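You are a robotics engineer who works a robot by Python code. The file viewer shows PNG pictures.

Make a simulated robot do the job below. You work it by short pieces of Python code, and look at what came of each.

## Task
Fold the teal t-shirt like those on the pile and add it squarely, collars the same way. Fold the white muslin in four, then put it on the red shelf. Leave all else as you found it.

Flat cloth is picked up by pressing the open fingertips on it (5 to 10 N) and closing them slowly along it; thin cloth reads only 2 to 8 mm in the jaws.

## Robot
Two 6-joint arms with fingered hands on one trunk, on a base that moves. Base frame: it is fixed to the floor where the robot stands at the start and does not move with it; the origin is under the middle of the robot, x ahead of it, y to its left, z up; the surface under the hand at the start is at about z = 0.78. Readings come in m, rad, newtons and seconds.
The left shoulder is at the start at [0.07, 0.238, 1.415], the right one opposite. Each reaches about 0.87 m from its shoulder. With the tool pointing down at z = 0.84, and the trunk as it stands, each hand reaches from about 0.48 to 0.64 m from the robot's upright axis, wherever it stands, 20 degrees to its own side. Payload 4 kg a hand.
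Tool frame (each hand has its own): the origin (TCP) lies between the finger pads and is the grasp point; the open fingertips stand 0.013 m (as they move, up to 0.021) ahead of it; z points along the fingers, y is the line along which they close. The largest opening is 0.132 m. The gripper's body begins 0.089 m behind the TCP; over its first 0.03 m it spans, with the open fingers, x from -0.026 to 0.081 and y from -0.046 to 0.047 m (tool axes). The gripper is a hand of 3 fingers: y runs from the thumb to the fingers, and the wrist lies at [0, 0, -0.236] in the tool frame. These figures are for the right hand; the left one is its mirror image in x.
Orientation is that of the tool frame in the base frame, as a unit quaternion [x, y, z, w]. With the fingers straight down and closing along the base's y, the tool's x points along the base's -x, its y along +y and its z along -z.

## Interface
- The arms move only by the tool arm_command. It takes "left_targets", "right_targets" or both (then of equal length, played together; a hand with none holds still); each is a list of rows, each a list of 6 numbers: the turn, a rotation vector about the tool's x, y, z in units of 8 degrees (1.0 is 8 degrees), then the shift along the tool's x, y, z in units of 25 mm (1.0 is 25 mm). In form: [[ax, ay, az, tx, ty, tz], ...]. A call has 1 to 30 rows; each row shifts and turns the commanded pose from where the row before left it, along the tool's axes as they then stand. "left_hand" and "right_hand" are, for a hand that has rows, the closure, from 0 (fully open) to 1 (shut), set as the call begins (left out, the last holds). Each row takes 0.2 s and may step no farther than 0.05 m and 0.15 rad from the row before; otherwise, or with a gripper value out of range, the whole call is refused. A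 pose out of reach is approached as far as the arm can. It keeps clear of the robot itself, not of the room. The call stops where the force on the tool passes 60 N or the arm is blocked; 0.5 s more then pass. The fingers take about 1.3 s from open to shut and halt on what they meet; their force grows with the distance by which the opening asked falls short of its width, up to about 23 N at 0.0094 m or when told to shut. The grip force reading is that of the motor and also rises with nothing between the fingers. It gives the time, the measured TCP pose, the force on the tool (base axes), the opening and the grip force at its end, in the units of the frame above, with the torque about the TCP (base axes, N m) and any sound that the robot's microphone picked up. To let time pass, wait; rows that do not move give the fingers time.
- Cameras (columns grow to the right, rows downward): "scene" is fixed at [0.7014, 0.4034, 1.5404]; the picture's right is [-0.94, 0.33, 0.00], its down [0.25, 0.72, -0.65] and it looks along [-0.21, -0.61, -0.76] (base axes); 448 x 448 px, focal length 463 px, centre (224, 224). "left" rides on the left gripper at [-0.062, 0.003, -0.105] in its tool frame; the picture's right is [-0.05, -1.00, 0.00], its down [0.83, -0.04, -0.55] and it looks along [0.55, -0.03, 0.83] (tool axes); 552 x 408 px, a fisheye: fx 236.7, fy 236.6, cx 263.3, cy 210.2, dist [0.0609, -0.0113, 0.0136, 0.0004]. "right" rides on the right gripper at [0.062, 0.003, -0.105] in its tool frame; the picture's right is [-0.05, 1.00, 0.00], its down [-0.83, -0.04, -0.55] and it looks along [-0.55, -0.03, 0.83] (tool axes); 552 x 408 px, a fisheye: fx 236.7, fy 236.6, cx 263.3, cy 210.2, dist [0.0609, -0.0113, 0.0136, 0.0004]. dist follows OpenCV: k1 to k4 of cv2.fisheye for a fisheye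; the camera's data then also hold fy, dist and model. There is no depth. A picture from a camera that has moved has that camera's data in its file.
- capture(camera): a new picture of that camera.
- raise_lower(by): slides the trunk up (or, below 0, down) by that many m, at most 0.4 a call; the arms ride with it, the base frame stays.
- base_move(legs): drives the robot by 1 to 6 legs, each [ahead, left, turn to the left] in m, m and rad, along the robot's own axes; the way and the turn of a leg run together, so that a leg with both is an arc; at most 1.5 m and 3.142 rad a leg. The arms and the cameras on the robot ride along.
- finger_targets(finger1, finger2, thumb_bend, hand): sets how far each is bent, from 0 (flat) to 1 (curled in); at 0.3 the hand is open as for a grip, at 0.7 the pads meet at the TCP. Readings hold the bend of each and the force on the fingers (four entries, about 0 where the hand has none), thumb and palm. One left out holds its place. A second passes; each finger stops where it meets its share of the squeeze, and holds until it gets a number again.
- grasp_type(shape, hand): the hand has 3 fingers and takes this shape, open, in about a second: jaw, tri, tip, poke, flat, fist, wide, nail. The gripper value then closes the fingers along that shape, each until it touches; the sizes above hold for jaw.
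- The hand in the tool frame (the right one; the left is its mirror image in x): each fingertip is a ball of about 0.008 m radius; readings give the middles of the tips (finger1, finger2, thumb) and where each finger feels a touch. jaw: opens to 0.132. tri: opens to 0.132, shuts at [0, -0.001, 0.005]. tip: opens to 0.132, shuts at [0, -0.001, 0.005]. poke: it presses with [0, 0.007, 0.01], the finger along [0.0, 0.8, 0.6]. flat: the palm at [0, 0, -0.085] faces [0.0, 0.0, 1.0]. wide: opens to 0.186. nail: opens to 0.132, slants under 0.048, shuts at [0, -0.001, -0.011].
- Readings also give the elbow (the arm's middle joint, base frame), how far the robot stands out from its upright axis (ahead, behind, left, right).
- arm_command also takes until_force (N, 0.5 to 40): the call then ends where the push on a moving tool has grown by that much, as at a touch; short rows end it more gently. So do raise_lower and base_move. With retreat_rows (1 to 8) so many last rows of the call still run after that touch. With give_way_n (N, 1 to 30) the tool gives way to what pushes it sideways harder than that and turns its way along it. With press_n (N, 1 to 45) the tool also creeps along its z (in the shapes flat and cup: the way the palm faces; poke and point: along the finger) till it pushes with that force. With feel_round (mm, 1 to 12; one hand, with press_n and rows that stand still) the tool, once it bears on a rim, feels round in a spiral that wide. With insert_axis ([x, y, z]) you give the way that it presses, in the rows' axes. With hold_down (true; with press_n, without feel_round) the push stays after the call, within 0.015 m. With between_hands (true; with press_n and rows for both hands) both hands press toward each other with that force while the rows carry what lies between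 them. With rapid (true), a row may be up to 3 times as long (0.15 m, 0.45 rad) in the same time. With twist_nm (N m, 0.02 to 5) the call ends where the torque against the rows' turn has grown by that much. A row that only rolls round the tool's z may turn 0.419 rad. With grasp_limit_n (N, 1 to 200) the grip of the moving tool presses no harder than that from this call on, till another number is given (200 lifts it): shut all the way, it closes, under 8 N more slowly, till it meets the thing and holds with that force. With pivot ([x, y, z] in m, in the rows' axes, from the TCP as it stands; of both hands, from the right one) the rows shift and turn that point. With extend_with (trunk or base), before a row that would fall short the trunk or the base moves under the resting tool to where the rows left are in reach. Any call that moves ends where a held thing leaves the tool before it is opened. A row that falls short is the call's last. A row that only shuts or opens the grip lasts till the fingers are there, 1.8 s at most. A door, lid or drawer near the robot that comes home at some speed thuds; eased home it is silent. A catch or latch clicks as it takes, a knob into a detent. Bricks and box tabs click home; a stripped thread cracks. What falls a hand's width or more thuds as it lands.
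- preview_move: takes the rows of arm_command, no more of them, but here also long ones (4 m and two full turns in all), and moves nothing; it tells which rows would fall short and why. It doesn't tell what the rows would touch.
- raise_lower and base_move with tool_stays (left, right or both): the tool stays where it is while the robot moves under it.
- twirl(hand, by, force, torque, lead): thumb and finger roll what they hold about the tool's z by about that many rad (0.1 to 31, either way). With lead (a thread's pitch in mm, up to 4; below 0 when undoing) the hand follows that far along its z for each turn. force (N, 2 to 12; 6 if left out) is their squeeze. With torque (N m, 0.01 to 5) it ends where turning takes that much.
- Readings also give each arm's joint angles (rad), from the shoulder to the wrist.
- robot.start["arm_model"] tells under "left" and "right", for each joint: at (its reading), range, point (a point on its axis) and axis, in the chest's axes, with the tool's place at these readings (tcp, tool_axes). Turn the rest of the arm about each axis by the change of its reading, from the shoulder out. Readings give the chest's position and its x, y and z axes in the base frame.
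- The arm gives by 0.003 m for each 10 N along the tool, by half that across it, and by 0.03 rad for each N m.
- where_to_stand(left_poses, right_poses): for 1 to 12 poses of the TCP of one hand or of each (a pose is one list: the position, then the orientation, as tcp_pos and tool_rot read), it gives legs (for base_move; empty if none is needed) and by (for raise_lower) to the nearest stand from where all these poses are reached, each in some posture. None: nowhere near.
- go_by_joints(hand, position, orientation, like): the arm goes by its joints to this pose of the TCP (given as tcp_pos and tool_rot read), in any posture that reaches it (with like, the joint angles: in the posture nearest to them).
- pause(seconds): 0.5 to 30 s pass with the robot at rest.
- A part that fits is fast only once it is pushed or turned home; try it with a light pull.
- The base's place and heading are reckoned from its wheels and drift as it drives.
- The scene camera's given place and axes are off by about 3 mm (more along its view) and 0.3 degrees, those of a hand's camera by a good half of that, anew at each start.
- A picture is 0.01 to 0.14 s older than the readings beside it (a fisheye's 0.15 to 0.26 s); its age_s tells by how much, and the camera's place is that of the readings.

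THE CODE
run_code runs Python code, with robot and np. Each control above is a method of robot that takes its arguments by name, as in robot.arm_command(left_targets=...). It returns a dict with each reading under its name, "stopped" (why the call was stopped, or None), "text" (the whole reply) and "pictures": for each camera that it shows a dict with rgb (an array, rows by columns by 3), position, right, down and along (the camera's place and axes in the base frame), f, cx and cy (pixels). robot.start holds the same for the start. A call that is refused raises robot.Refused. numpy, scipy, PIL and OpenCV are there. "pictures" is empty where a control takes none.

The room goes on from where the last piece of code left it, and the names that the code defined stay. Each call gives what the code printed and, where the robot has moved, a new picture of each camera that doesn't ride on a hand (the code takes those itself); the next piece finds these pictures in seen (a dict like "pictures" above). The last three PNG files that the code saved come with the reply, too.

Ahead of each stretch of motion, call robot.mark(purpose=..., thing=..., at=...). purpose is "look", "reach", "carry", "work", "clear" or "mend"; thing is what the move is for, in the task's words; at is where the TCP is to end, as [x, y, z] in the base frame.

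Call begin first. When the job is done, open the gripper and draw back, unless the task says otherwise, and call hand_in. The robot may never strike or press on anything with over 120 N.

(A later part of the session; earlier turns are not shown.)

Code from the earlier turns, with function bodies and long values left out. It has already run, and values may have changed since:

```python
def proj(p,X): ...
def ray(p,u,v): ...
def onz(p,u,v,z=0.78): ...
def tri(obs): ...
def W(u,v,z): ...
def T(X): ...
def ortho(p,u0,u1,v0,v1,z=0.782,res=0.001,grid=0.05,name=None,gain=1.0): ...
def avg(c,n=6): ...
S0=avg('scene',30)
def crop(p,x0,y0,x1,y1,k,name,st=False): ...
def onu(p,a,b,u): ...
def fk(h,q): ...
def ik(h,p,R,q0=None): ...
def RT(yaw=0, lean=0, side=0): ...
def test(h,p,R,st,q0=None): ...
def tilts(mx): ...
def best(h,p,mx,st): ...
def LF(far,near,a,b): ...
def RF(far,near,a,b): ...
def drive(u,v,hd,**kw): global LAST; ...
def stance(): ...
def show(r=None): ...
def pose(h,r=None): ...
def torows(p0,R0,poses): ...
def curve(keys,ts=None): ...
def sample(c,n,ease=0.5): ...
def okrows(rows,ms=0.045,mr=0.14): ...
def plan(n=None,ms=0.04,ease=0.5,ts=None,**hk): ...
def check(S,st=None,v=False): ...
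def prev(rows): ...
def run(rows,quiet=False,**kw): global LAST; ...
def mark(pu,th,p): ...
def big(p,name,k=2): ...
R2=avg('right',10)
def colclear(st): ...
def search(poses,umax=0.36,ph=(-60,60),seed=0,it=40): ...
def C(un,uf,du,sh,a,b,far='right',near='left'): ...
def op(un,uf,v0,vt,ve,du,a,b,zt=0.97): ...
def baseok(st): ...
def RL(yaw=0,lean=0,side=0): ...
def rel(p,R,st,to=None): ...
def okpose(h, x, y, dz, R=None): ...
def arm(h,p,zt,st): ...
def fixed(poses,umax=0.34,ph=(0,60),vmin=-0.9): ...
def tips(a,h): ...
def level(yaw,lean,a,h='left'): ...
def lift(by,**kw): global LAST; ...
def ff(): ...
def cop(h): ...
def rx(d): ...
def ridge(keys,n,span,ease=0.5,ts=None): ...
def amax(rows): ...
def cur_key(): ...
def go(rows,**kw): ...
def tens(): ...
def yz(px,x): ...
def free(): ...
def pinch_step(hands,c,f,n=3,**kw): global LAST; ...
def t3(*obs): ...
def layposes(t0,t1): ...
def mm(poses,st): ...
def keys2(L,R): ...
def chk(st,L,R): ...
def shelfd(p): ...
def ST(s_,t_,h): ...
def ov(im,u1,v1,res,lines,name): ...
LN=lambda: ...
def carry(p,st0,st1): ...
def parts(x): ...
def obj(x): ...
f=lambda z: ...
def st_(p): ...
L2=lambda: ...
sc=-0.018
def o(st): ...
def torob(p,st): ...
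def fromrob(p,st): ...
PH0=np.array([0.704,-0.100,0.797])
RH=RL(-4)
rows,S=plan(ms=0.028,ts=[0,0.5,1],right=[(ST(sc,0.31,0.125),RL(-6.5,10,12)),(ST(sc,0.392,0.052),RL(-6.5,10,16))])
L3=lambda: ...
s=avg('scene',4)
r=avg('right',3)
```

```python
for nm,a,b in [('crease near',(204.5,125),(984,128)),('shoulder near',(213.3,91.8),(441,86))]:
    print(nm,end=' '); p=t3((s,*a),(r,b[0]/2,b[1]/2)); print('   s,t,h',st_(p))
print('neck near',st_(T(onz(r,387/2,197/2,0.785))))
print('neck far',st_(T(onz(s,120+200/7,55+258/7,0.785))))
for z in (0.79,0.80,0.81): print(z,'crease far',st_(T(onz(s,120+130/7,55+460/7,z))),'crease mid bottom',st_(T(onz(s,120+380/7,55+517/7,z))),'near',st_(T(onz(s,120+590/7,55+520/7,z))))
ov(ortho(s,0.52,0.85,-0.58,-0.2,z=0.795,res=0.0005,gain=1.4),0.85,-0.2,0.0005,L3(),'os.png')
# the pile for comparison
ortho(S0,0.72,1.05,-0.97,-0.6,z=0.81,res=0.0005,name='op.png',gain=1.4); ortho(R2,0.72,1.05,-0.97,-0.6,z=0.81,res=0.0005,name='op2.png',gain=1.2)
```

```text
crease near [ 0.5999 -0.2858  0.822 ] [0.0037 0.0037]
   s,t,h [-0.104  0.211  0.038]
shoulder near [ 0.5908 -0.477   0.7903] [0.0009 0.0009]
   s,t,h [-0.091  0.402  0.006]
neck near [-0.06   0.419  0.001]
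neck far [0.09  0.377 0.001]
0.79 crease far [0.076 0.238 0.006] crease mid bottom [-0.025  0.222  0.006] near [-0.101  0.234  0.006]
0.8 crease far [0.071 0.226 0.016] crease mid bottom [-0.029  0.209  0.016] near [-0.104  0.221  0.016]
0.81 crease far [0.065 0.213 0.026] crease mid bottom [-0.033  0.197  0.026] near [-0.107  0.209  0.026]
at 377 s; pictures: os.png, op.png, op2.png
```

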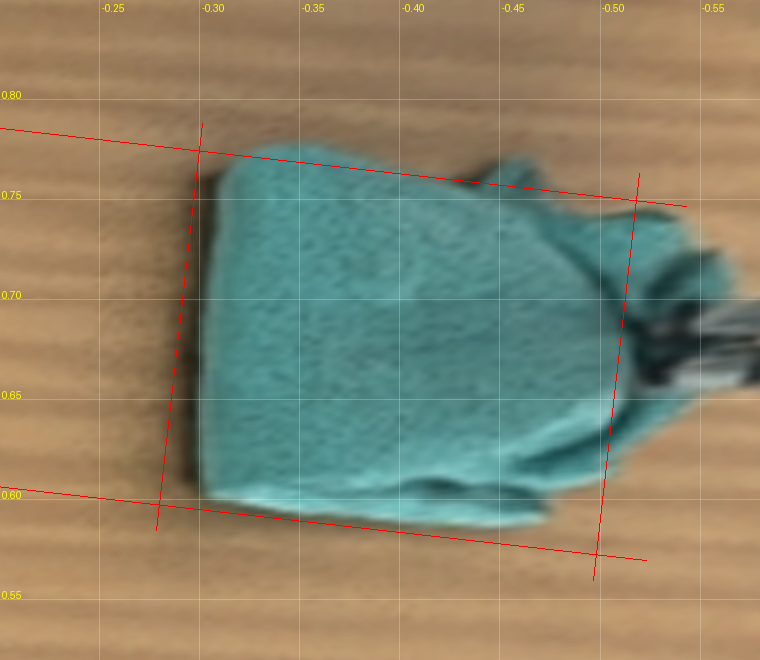

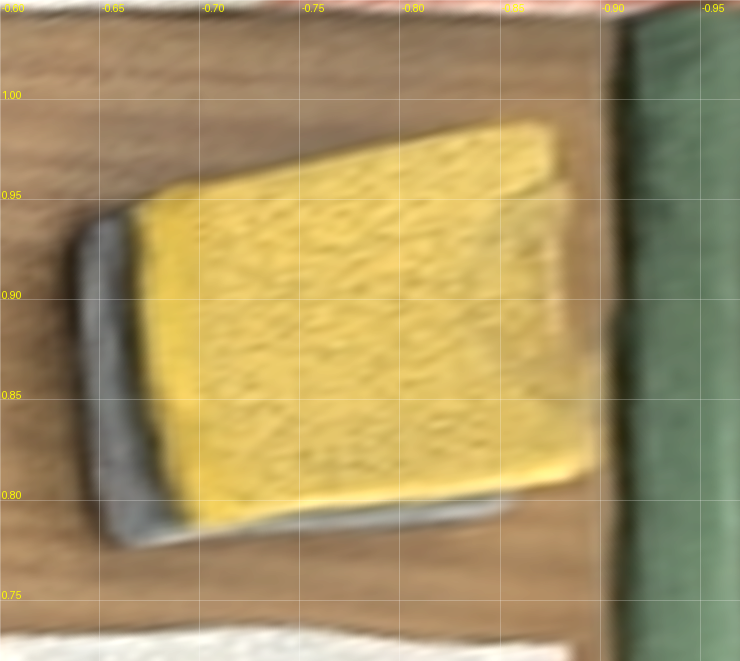

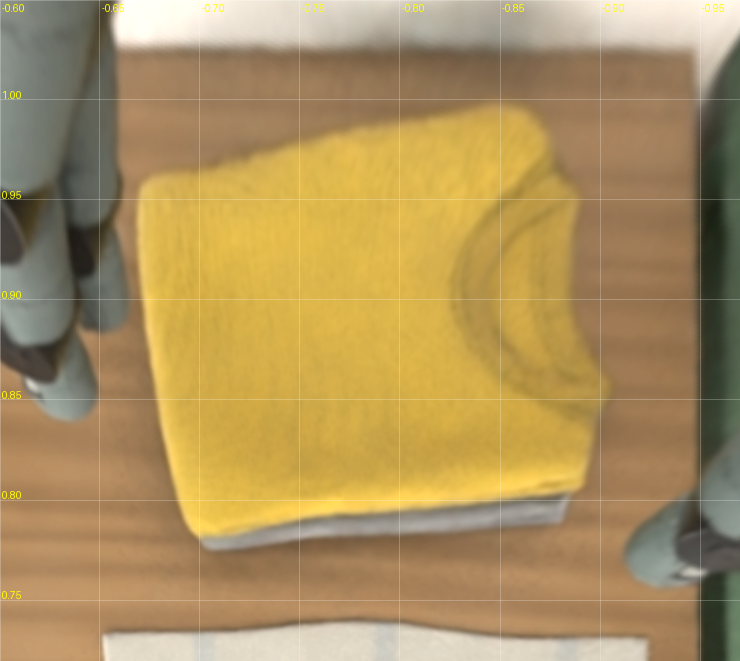

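```python
rows,S=plan(n=4,right=[(ST(sc,0.372,0.042),RL(-6.5,8,18))]); go(rows)
mark('clear','teal t-shirt',ST(sc,0.37,0.075))
rows,S=plan(n=6,right=[(ST(sc,0.372,0.052),RL(-6.5,8,14))]); go(rows,right_hand=0.58); ff()
s=avg('scene',4); crop(s,120,55,240,175,7,'s.png'); r=avg('right',3); big(r,'r.png')
```

```text
t 378.3 stopped None stance [0.1098 0.0299 1.3043 0.8265]
  left [0.4783 0.2841 0.9048] F [0.0, 0.2, -0.2] w 0.0527 g 0.0 q [-0.28  0.13  0.    2.41  0.11 -1.8   0.1 ]
  right [ 0.667  -0.4553  0.8266] F [-0.3, 0.2, 0.4] w 0.0081 g 14.0 q [ 0.51  0.64  0.    0.89  0.9  -1.46 -1.88]
t 380.0 stopped None stance [0.1098 0.0299 1.3043 0.8265]
  left [0.4784 0.2841 0.9048] F [0.1, 0.1, -0.2] w 0.0527 g 0.1 q [-0.28  0.13  0.    2.41  0.11 -1.8   0.1 ]
  right [ 0.6667 -0.4557  0.8363] F [-0.5, 0.5, 0.7] w 0.0549 g 0.1 q [ 0.47  0.64  0.    1.01  0.83 -1.49 -1.8 ]
  left fingers [0.1, 0.1, 0.1, 0.0, 0.0, 0.1] tips [[-0.0124, 0.0345, 0.0043], [0.0119, 0.0344, 0.0052], [0.0007, -0.0352, 0.0038]] tipz [0.9114 0.9105 0.8903]
  right fingers [0.0, 0.0, 0.0, 0.0, 0.1, 0.0] tips [[0.0125, 0.0355, 0.0048], [-0.0114, 0.0345, 0.0047], [-0.0004, -0.0375, 0.0039]] tipz [0.8384 0.8416 0.8237]
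at 380 s; pictures: scene, s.png, r.png
```

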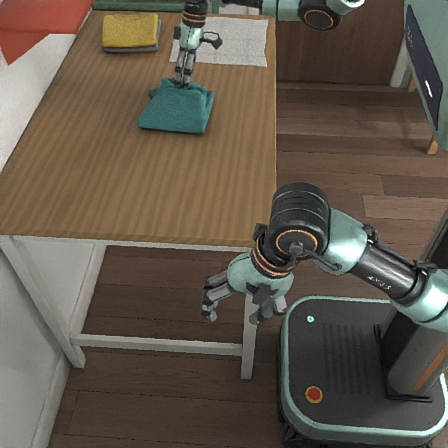

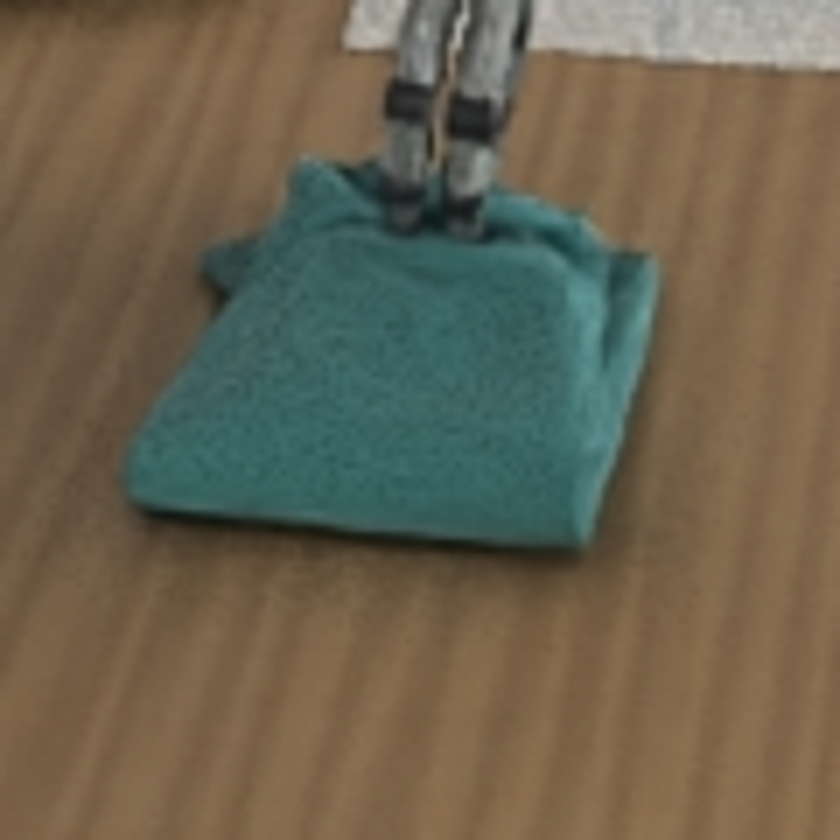

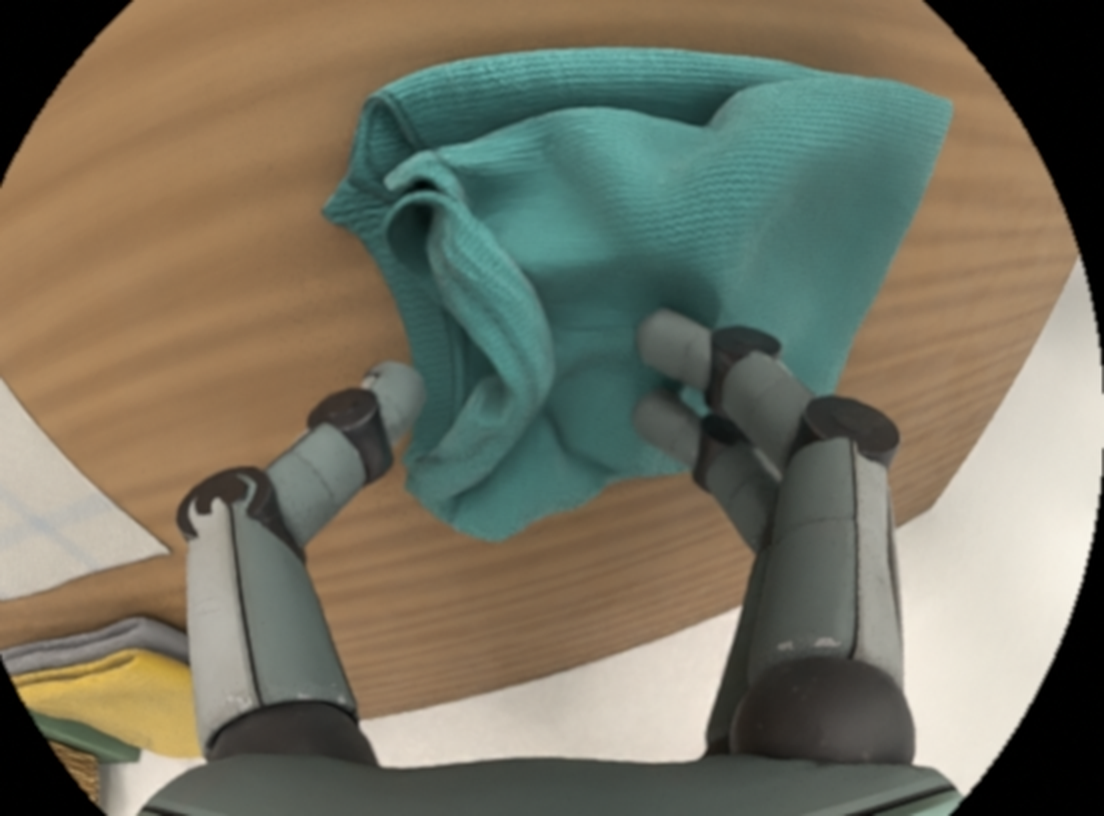

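```python
pr,Rr=pose('right')
rows,S=plan(ms=0.035,ts=[0,0.3,1],right=[(pr+[0,0.012,0.04],RL(-6.5,6,8)),(ST(sc,0.205,0.10),RL(-6.5,4,-18))]); check(S)
mark('reach','teal t-shirt',ST(sc,0.215,0.02))
r_a=r
go(rows,right_hand=0.52); ff()
s=avg('scene',4); crop(s,120,55,240,175,7,'s.png'); r=avg('right',4); big(r,'r.png'); ov(ortho(r,0.55,0.85,-0.58,-0.22,z=0.80,res=0.0005,gain=1.3),0.85,-0.22,0.0005,L3(),'or.png')
```

```text
right n 9 min margin 0.044 reach 0.053 q1 0.04 q5 1.82 shelf wrist 0.205 elbow 0.506
t 382.8 stopped None stance [0.1097 0.0298 1.3043 0.8265]
  left [0.4783 0.2849 0.9046] F [-0.1, -0.1, -0.3] w 0.0527 g 0.1 q [-0.28  0.13  0.    2.41  0.11 -1.8   0.1 ]
  right [ 0.6866 -0.2898  0.8826] F [-0.6, 0.5, 0.9] w 0.0626 g 0.1 q [ 0.51  0.04  0.    1.37 -0.3  -1.84 -1.54]
  left fingers [0.0, 0.1, 0.0, 0.0, 0.1, 0.0] tips [[-0.0124, 0.0345, 0.0043], [0.0119, 0.0344, 0.0052], [0.0007, -0.0352, 0.0038]] tipz [0.9112 0.9103 0.8901]
  right fingers [0.0, 0.1, 0.1, 0.1, 0.0, 0.0] tips [[0.012, 0.0398, 0.006], [-0.0127, 0.0393, 0.0047], [-0.0001, -0.0407, 0.0034]] tipz [0.8639 0.8669 0.8919]
at 383 s; pictures: scene, s.png, r.png, or.png
```

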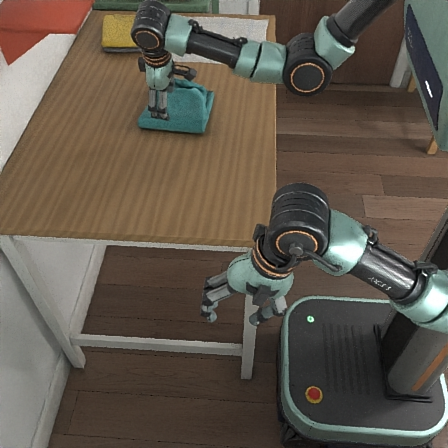

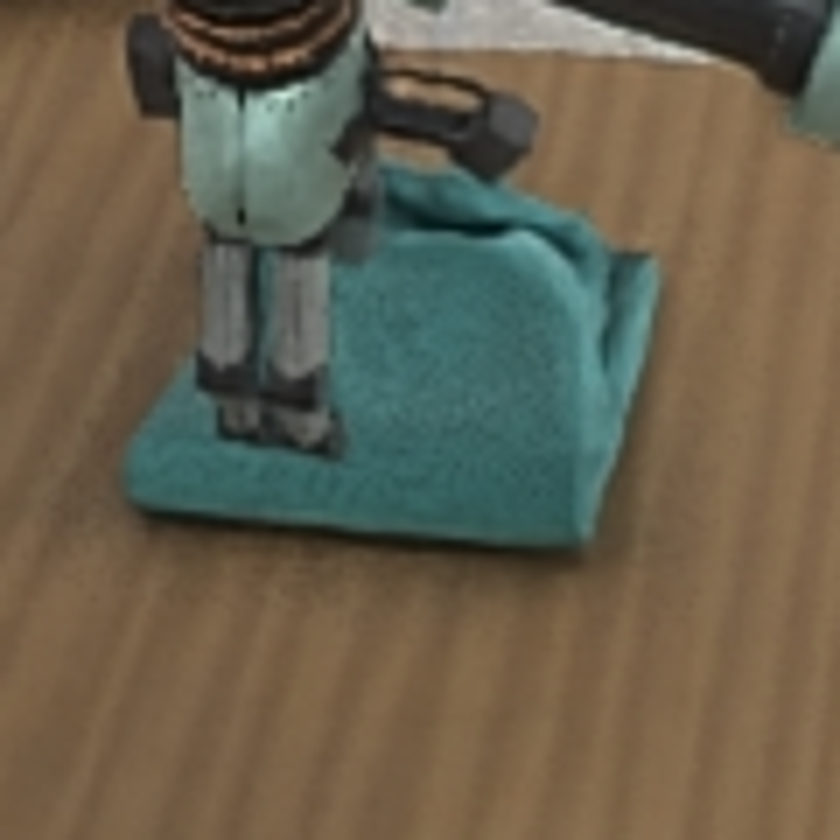

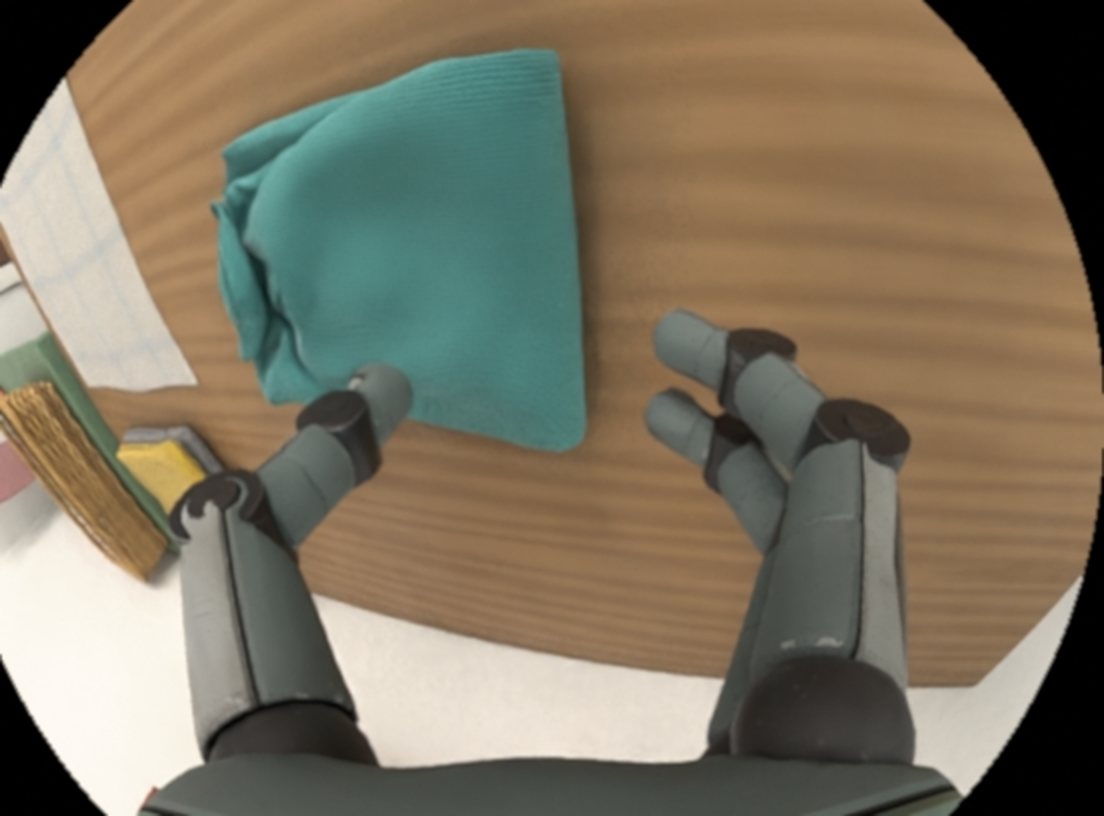

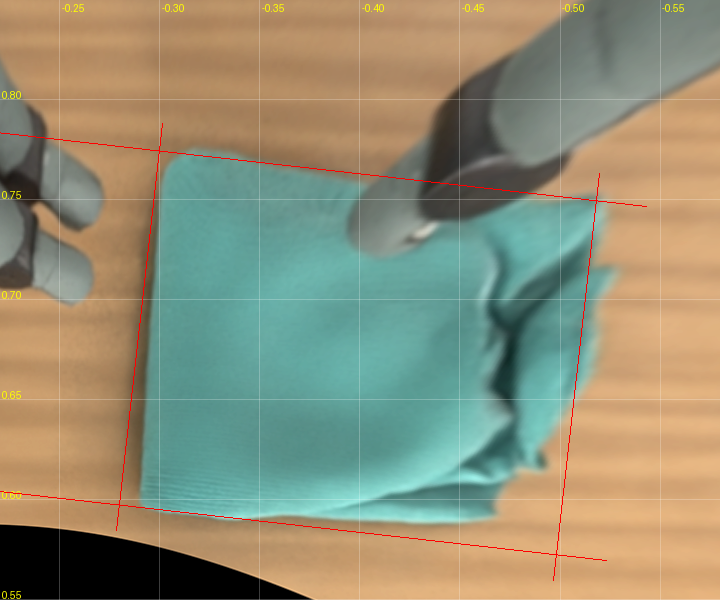

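```python
def t4(nm,*obs):
    X,e=tri(obs); p=T(X); print(nm,np.round(p,4),'s,t,h',st_(p),np.round(e,4)); return p
sp=lambda x,y:(s,120+x/7-0.43,55+y/7-0.43)
t4('near corner',sp(588,540),(r,557/2,53/2),(r_a,952/2,103/2))
t4('far corner',sp(130,490),(r,580/2,443/2))
t4('tip?',sp(203,260),(r_a,492/2,540/2))
t4('tip?',sp(203,260),(r,272/2,402/2))
t4('hem far corner',sp(303,160),(r,272/2,402/2))
t4('hem far corner',sp(303,160),(r_a,492/2,540/2))
t4('hem far b',(r,272/2,402/2),(r_a,492/2,540/2))
t4('near neck',(r,212/2,207/2),(r_a,323/2,212/2))
t4('near shoulder',(r,224/2,153/2),(r_a,368/2,98/2))
crop(r,90,10,310,240,4,'r.png',True); crop(r_a,150,10,490,280,3,'r0.png',True)
```

```text
near corner [ 0.5989 -0.2825  0.8091] s,t,h [-0.105  0.208  0.025] [0.0049 0.0049 0.0033]
far corner [ 0.7698 -0.3044  0.7997] s,t,h [0.067 0.21  0.016] [0.0002 0.0002]
tip? [ 0.7774 -0.4757  0.7917] s,t,h [0.094 0.379 0.008] [0.0078 0.0078]
tip? [ 0.8076 -0.6217  0.708 ] s,t,h [ 0.14   0.521 -0.076] [0.0191 0.0191]
hem far corner [ 0.7269 -0.4677  0.8342] s,t,h [0.043 0.377 0.05 ] [0.0016 0.0016]
hem far corner [ 0.7291 -0.4759  0.832 ] s,t,h [0.046 0.385 0.048] [0.0011 0.0011]
hem far b [ 0.7319 -0.4759  0.8289] s,t,h [0.049 0.385 0.045] [0.002 0.002]
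near neck [ 0.6176 -0.4973  0.7954] s,t,h [-0.062  0.419  0.011] [0.0001 0.0001]
near shoulder [ 0.5918 -0.478   0.7895] s,t,h [-0.09   0.403  0.005] [0.0001 0.0001]
at 383 s; pictures: r.png, r0.png
```

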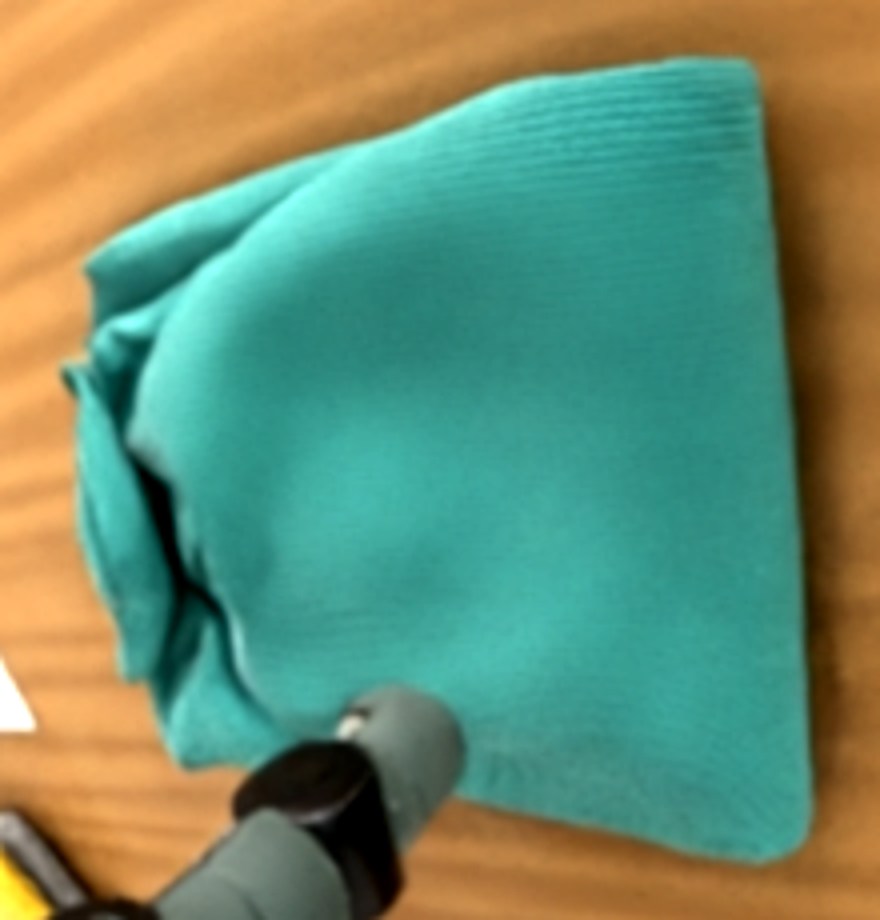

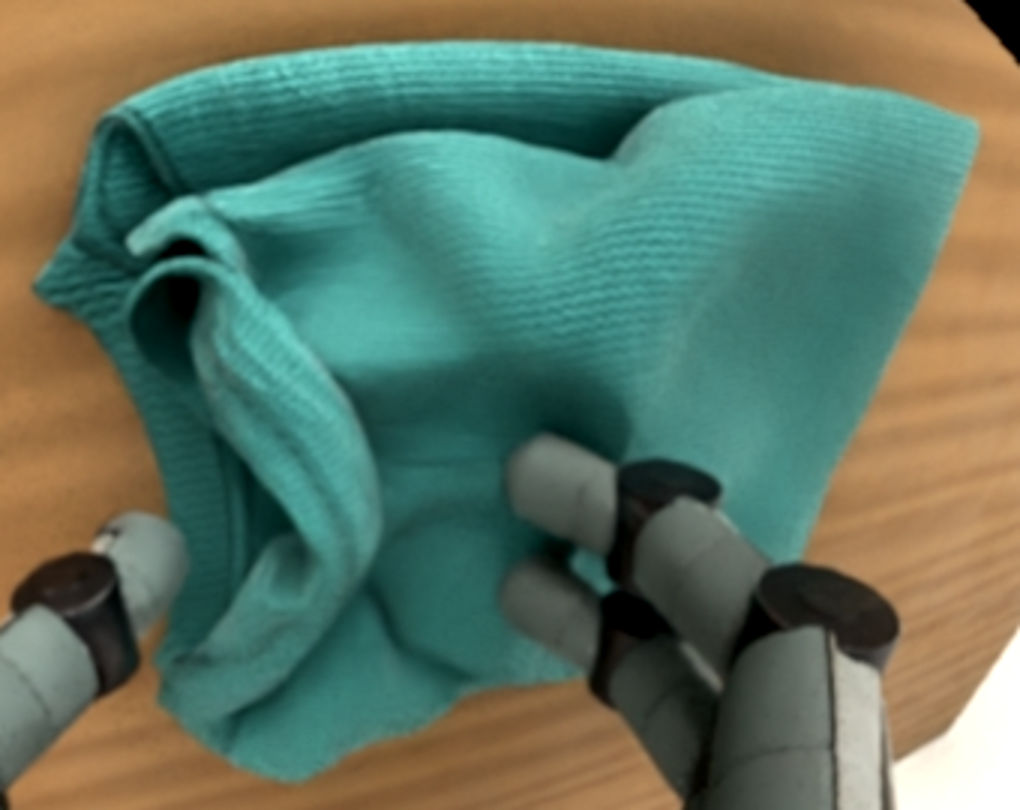

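```python
RP=RL(-4.5,0,-22)
tips6=np.array([[0,0.0345,0.005],[0,-0.0352,0.004]])
off=(RP@tips6.T).T; print(off)
th_xy=np.array(ST(-0.019,0.208+0.037,0))[:2]
PP=np.array([th_xy[0]-off[1,0],th_xy[1]-off[1,1],0.7905-off[0,2]]); print(PP,st_(PP),st_(PP+off[0]),st_(PP+off[1]))
rows,S=plan(ms=0.02,right=[(PP+[0,0,0.03],RP),(PP+[0,0,0.002],RP)]); check(S)
go(rows,right_hand=0.6); ff()
r=avg('right',2); big(r,'r.png'); s=avg('scene',4); crop(s,120,55,240,175,7,'s.png')
```

```text
[[ 0.0024  0.03   -0.0176]
 [-0.0027 -0.034   0.0095]]
[ 0.6831 -0.2953  0.8081] [-0.02   0.211  0.024] [-0.021  0.181  0.006] [-0.019  0.245  0.034]
right n 5 min margin 0.050 reach 0.059 q1 0.02 q5 1.80 shelf wrist 0.198 elbow 0.502
t 384.8 stopped None stance [0.1097 0.0298 1.3043 0.8265]
  left [0.4783 0.2849 0.9046] F [-0.2, 0.2, -0.4] w 0.0527 g 0.1 q [-0.28  0.13  0.    2.41  0.11 -1.8   0.1 ]
  right [ 0.6833 -0.2952  0.8112] F [-1.0, 0.3, 1.3] w 0.0518 g 0.1 q [ 0.52  0.01  0.    1.11 -0.38 -1.66 -1.51]
  left fingers [0.1, 0.0, 0.0, 0.0, 0.2, 0.0] tips [[-0.0124, 0.0345, 0.0043], [0.0119, 0.0344, 0.0052], [0.0007, -0.0352, 0.0038]] tipz [0.9112 0.9103 0.8901]
  right fingers [0.1, 0.1, 0.1, 0.0, 0.0, 0.0] tips [[0.0125, 0.0339, 0.0058], [-0.0123, 0.0337, 0.0048], [-0.0008, -0.0358, 0.0042]] tipz [0.793  0.7941 0.8208]
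at 385 s; pictures: scene, r.png, s.png
```

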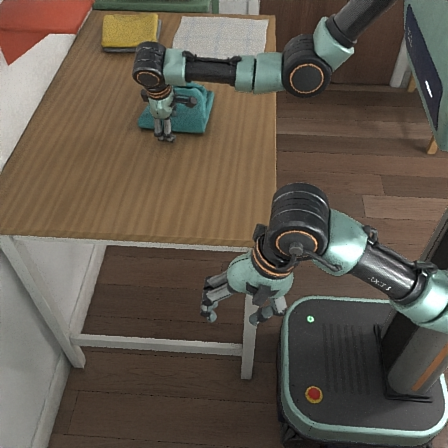

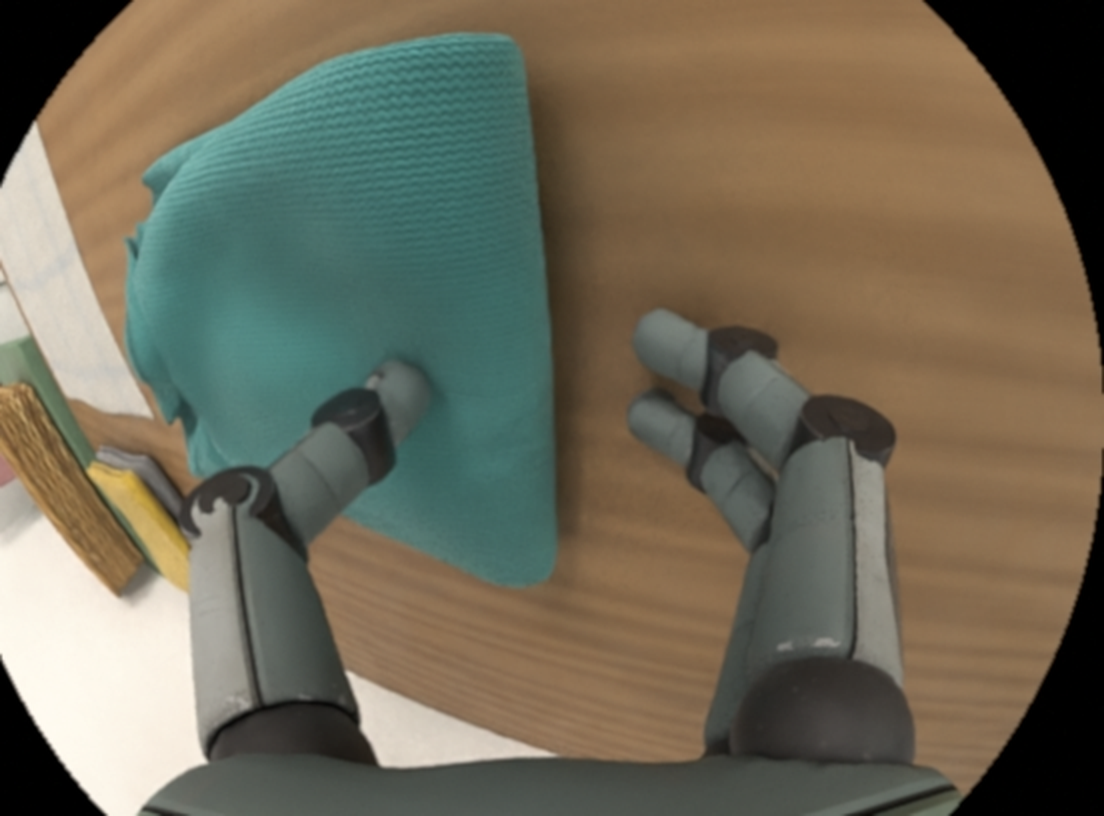

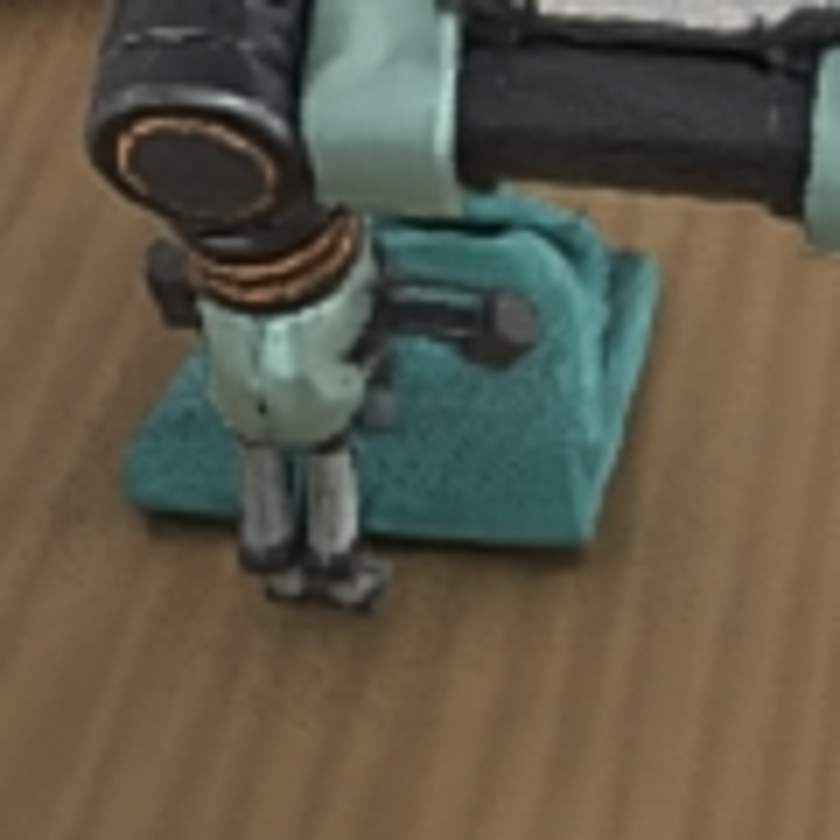

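```python
def edge_pose(half,R,thxy,zf=0.7905):
    off=(R@np.array([[0,half,0.005],[0,-half,0.004]]).T).T
    return np.array([thxy[0]-off[1,0],thxy[1]-off[1,1],zf-off[0,2]])
mark('work','teal t-shirt',edge_pose(0.01,RP,th_xy))
for c,half in ((0.74,0.025),(0.86,0.017)):
    rows,S=plan(n=2,ease=0,right=[(edge_pose(half,RP,th_xy),RP)]); go(rows,right_hand=c); ff()
    r=avg('right',1); big(r,'r%d.png'%(c*100))
s=avg('scene',4); crop(s,120,55,240,175,7,'s.png')
```

```text
t 385.7 stopped None stance [0.1097 0.0298 1.3043 0.8265]
  left [0.4782 0.2848 0.9047] F [0.0, 0.3, -0.3] w 0.0527 g 0.1 q [-0.28  0.13  0.    2.41  0.11 -1.8   0.1 ]
  right [ 0.6822 -0.3047  0.8043] F [-0.9, 0.8, 1.3] w 0.0357 g 0.4 q [ 0.52  0.03  0.    1.1  -0.35 -1.64 -1.52]
  left fingers [0.0, 0.0, 0.0, 0.0, 0.0, 0.0] tips [[-0.0124, 0.0345, 0.0043], [0.0119, 0.0344, 0.0052], [0.0007, -0.0352, 0.0038]] tipz [0.9113 0.9104 0.8902]
  right fingers [0.0, 0.0, 0.0, 0.0, 0.0, 0.1] tips [[0.0122, 0.0252, 0.0052], [-0.0124, 0.0266, 0.0054], [0.0004, -0.0262, 0.0039]] tipz [0.7901 0.7894 0.8104]
t 387.1 stopped None stance [0.1098 0.0299 1.3043 0.8265]
  left [0.4784 0.285  0.9046] F [-0.2, 0.2, -0.2] w 0.0527 g 0.1 q [-0.28  0.13  0.    2.41  0.11 -1.8   0.1 ]
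  right [ 0.6826 -0.3118  0.8012] F [-0.7, 0.6, 1.4] w 0.0192 g 8.9 q [ 0.53  0.04  0.    1.07 -0.35 -1.62 -1.52]
  left fingers [0.0, 0.1, 0.0, 0.0, 0.1, 0.0] tips [[-0.0124, 0.0345, 0.0043], [0.0119, 0.0344, 0.0052], [0.0007, -0.0352, 0.0038]] tipz [0.9112 0.9103 0.8901]
  right fingers [0.0, 0.0, 0.1, 0.0, 0.0, 0.1] tips [[0.0123, 0.0159, 0.0054], [-0.0116, 0.0151, 0.004], [-0.0005, -0.0155, 0.003]] tipz [0.7903 0.7917 0.8043]
at 388 s; pictures: scene, r74.png, r86.png, s.png
```

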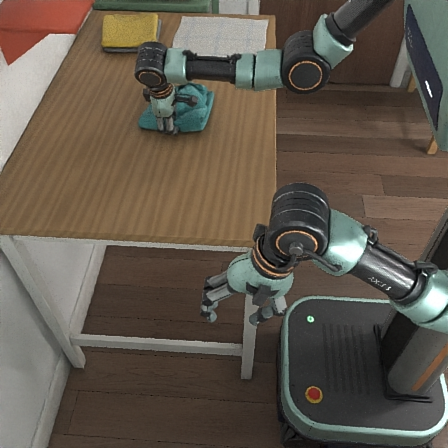

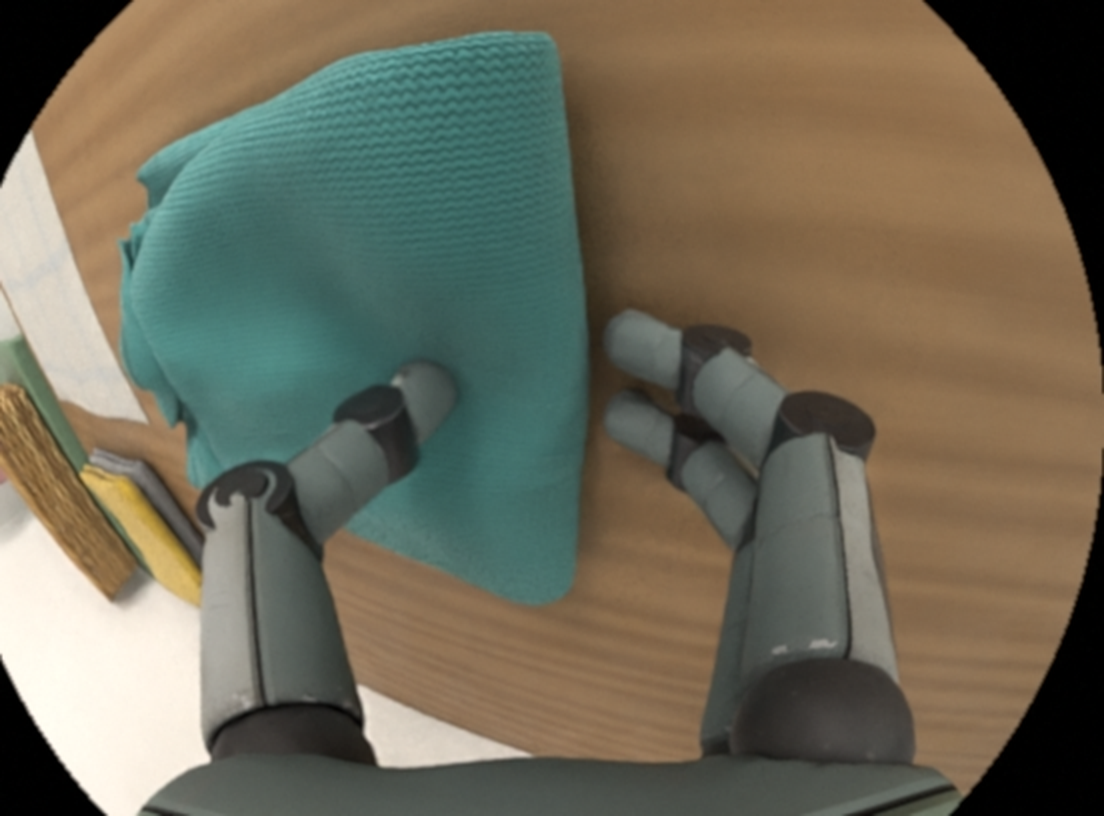

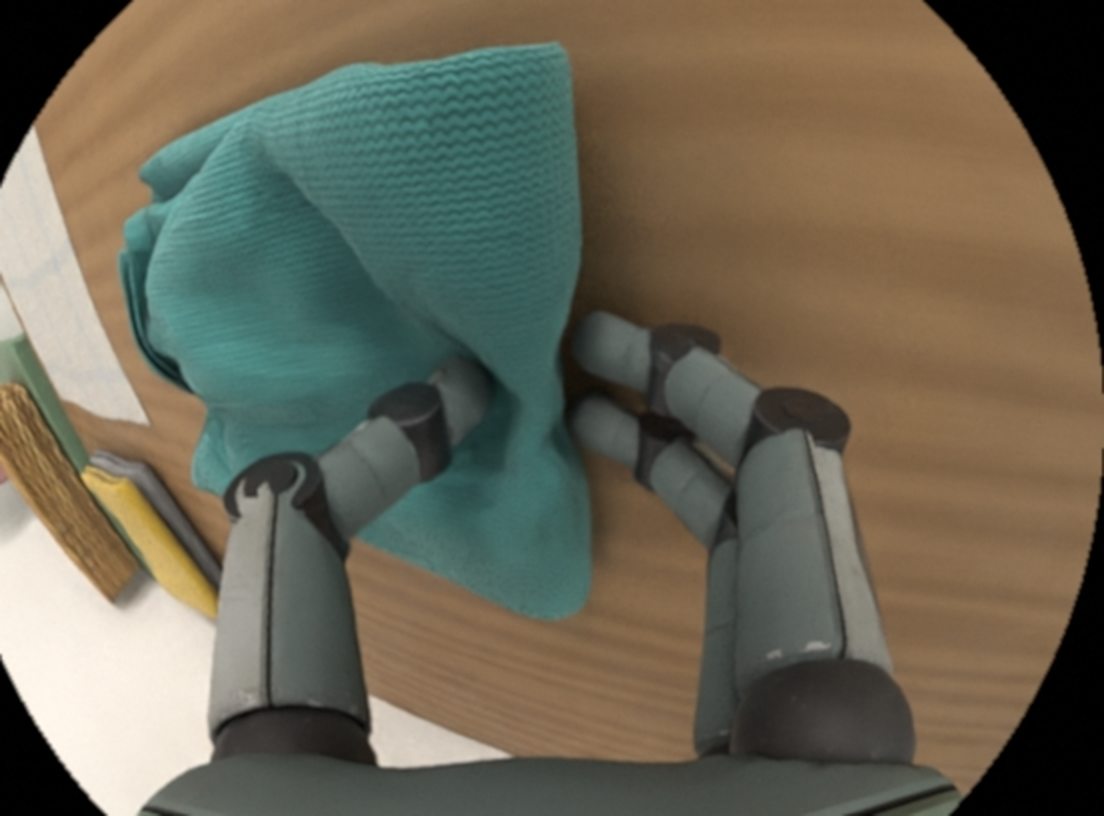

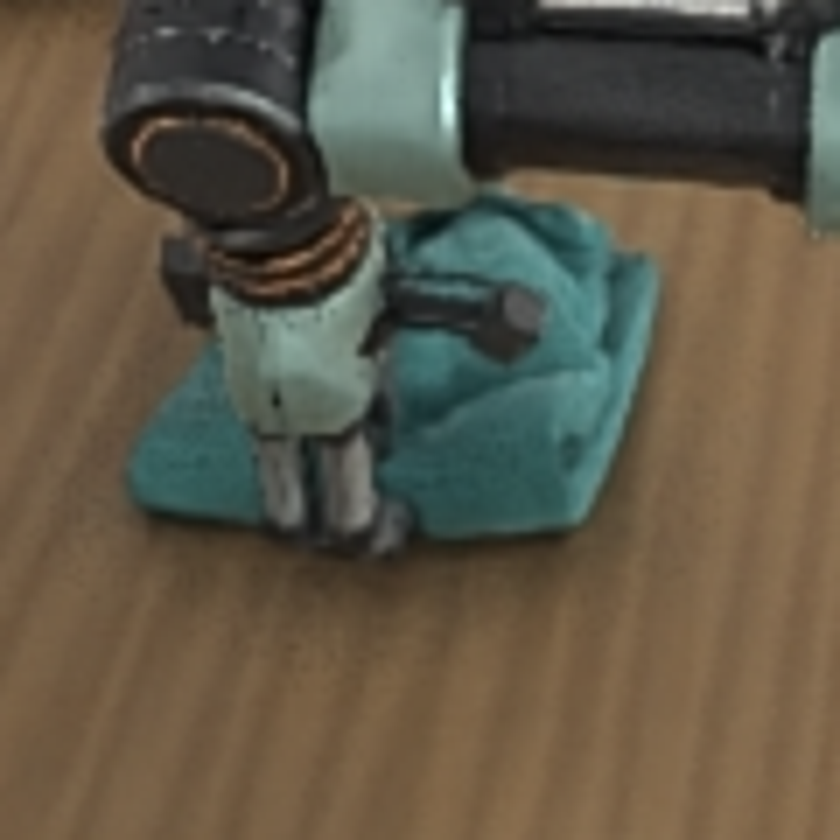

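```python
pr,Rr=pose('right')
rows,S=plan(n=4,right=[(pr+[0,0,-0.001],Rr)]); go(rows,right_hand=1.0); ff()
r=avg('right',2); big(r,'r.png')
# pile frame
PO=np.array([0.870,-0.677]); pa=np.radians(8.5); pt=np.array([np.sin(pa),-np.cos(pa)]); ps=np.array([np.cos(pa),np.sin(pa)])
def PT(s_,t_,z): p=PO+s_*ps+t_*pt; return np.array([p[0],p[1],z])
YP=8.5-180
PPo=[('right',PT(0,0.20,1.04),RL(YP,15,0)),('right',PT(0,0.11,0.93),RL(YP,10,5)),('right',PT(0,0.02,0.85),RL(YP,3,18))]
for ln in (0,-10,-20):
    PPo=[('right',PT(0,0.205,1.045),RL(YP,ln-10,0)),('right',PT(0,0.11,0.93),RL(YP,ln-5,5)),('right',PT(0,0.02,0.85),RL(YP,ln*0.5,15))]
    print(ln,np.round(PPo[0][2][:,2],2),np.round(PPo[2][2][:,2],2)); fixed(PPo,ph=(-30,30),vmin=-0.75)
```

```text
t 389.0 stopped None stance [0.1098 0.0299 1.3043 0.8265]
  left [0.4783 0.2849 0.9046] F [-0.3, -0.1, 0.1] w 0.0527 g 0.0 q [-0.28  0.13  0.    2.41  0.11 -1.8   0.1 ]
  right [ 0.6826 -0.312   0.8006] F [-0.6, 0.6, 2.2] w 0.0077 g 14.2 q [ 0.53  0.04  0.    1.07 -0.35 -1.62 -1.52]
  left fingers [0.1, 0.0, 0.1, 0.0, 0.0, 0.1] tips [[-0.0124, 0.0345, 0.0043], [0.0119, 0.0344, 0.0052], [0.0007, -0.0352, 0.0038]] tipz [0.9112 0.9103 0.8901]
  right fingers [0.0, 0.0, 0.0, 0.1, 0.0, 0.0] tips [[0.0118, 0.0093, 0.0036], [-0.0119, 0.008, 0.0042], [0.0002, -0.0071, 0.0021]] tipz [0.7938 0.7937 0.8013]
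0 [ 0.17  0.03 -0.98] [ 0.04 -0.26 -0.97]
[ 0.2677 -0.5734  1.3824 18.9248] [0.062 0.062 0.065 0.045 0.141 0.138]
-10 [ 0.34  0.05 -0.94] [ 0.12 -0.24 -0.96]
[ 0.3101 -0.4432  1.3243  2.6527] [0.069 0.07  0.052 0.05  0.186 0.13 ]
-20 [ 0.49  0.07 -0.87] [ 0.2  -0.23 -0.95]
[ 0.2633 -0.4194  1.3717  3.7079] [0.072 0.107 0.066 0.058 0.156 0.174]
at 389 s; pictures: scene, r.png
```

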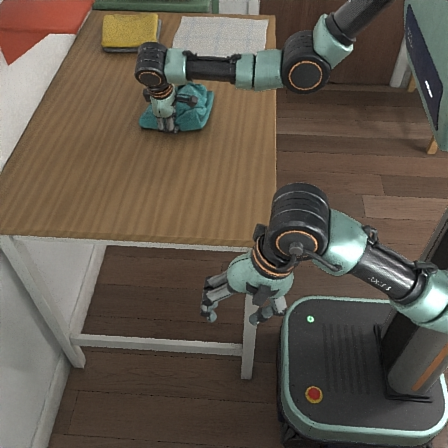

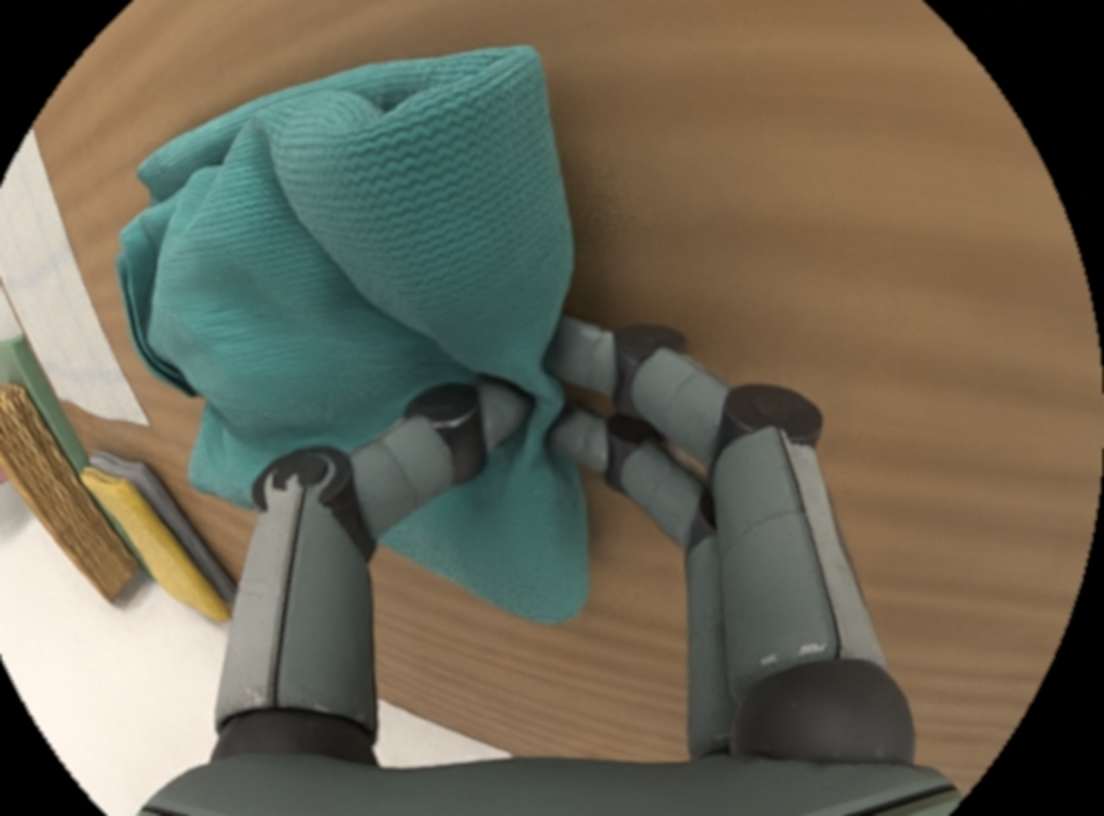

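```python
mark('carry','teal t-shirt',PT(0,0.02,0.85))
rows,S=plan(ms=0.025,ts=[0,0.45,1],right=[(ST(-0.02,0.255,0.085),RL(-5,2,-15)),(ST(-0.02,0.335,0.155),RL(-5,5,-4))]); check(S)
go(rows)
s=avg('scene',3); crop(s,120,25,240,145,7,'s0.png')
lift(1.40-stance()[2])
r=avg('right',2); big(r,'r.png'); s=avg('scene',4); crop(s,110,0,230,130,7,'s.png')
```

```text
right n 10 min margin 0.032 reach 0.061 q1 0.06 q5 1.87 shelf wrist 0.191 elbow 0.501
t 392.2 stopped None stance [0.1097 0.0298 1.3043 0.8265]
  left [0.4783 0.2843 0.9048] F [-0.3, -0.1, 0.1] w 0.0527 g 0.0 q [-0.28  0.13  0.    2.41  0.11 -1.8   0.1 ]
  right [ 0.6685 -0.4179  0.938 ] F [-0.3, 0.2, 0.7] w 0.0047 g 14.2 q [ 0.51  0.53  0.    1.44  0.42 -1.88 -1.56]
t 394.3 stopped None stance [0.1097 0.0298 1.4001 0.8265]
  left [0.4784 0.2844 0.9995] F [-0.5, -0.1, 0.0] w 0.0527 g 0.0 q [-0.28  0.13  0.    2.41  0.11 -1.8   0.1 ]
  right [ 0.6685 -0.4181  1.0332] F [-0.5, 0.7, 0.4] w 0.0047 g 13.7 q [ 0.51  0.53  0.    1.44  0.42 -1.88 -1.56]
at 396 s; pictures: scene, s0.png, r.png, s.png
```

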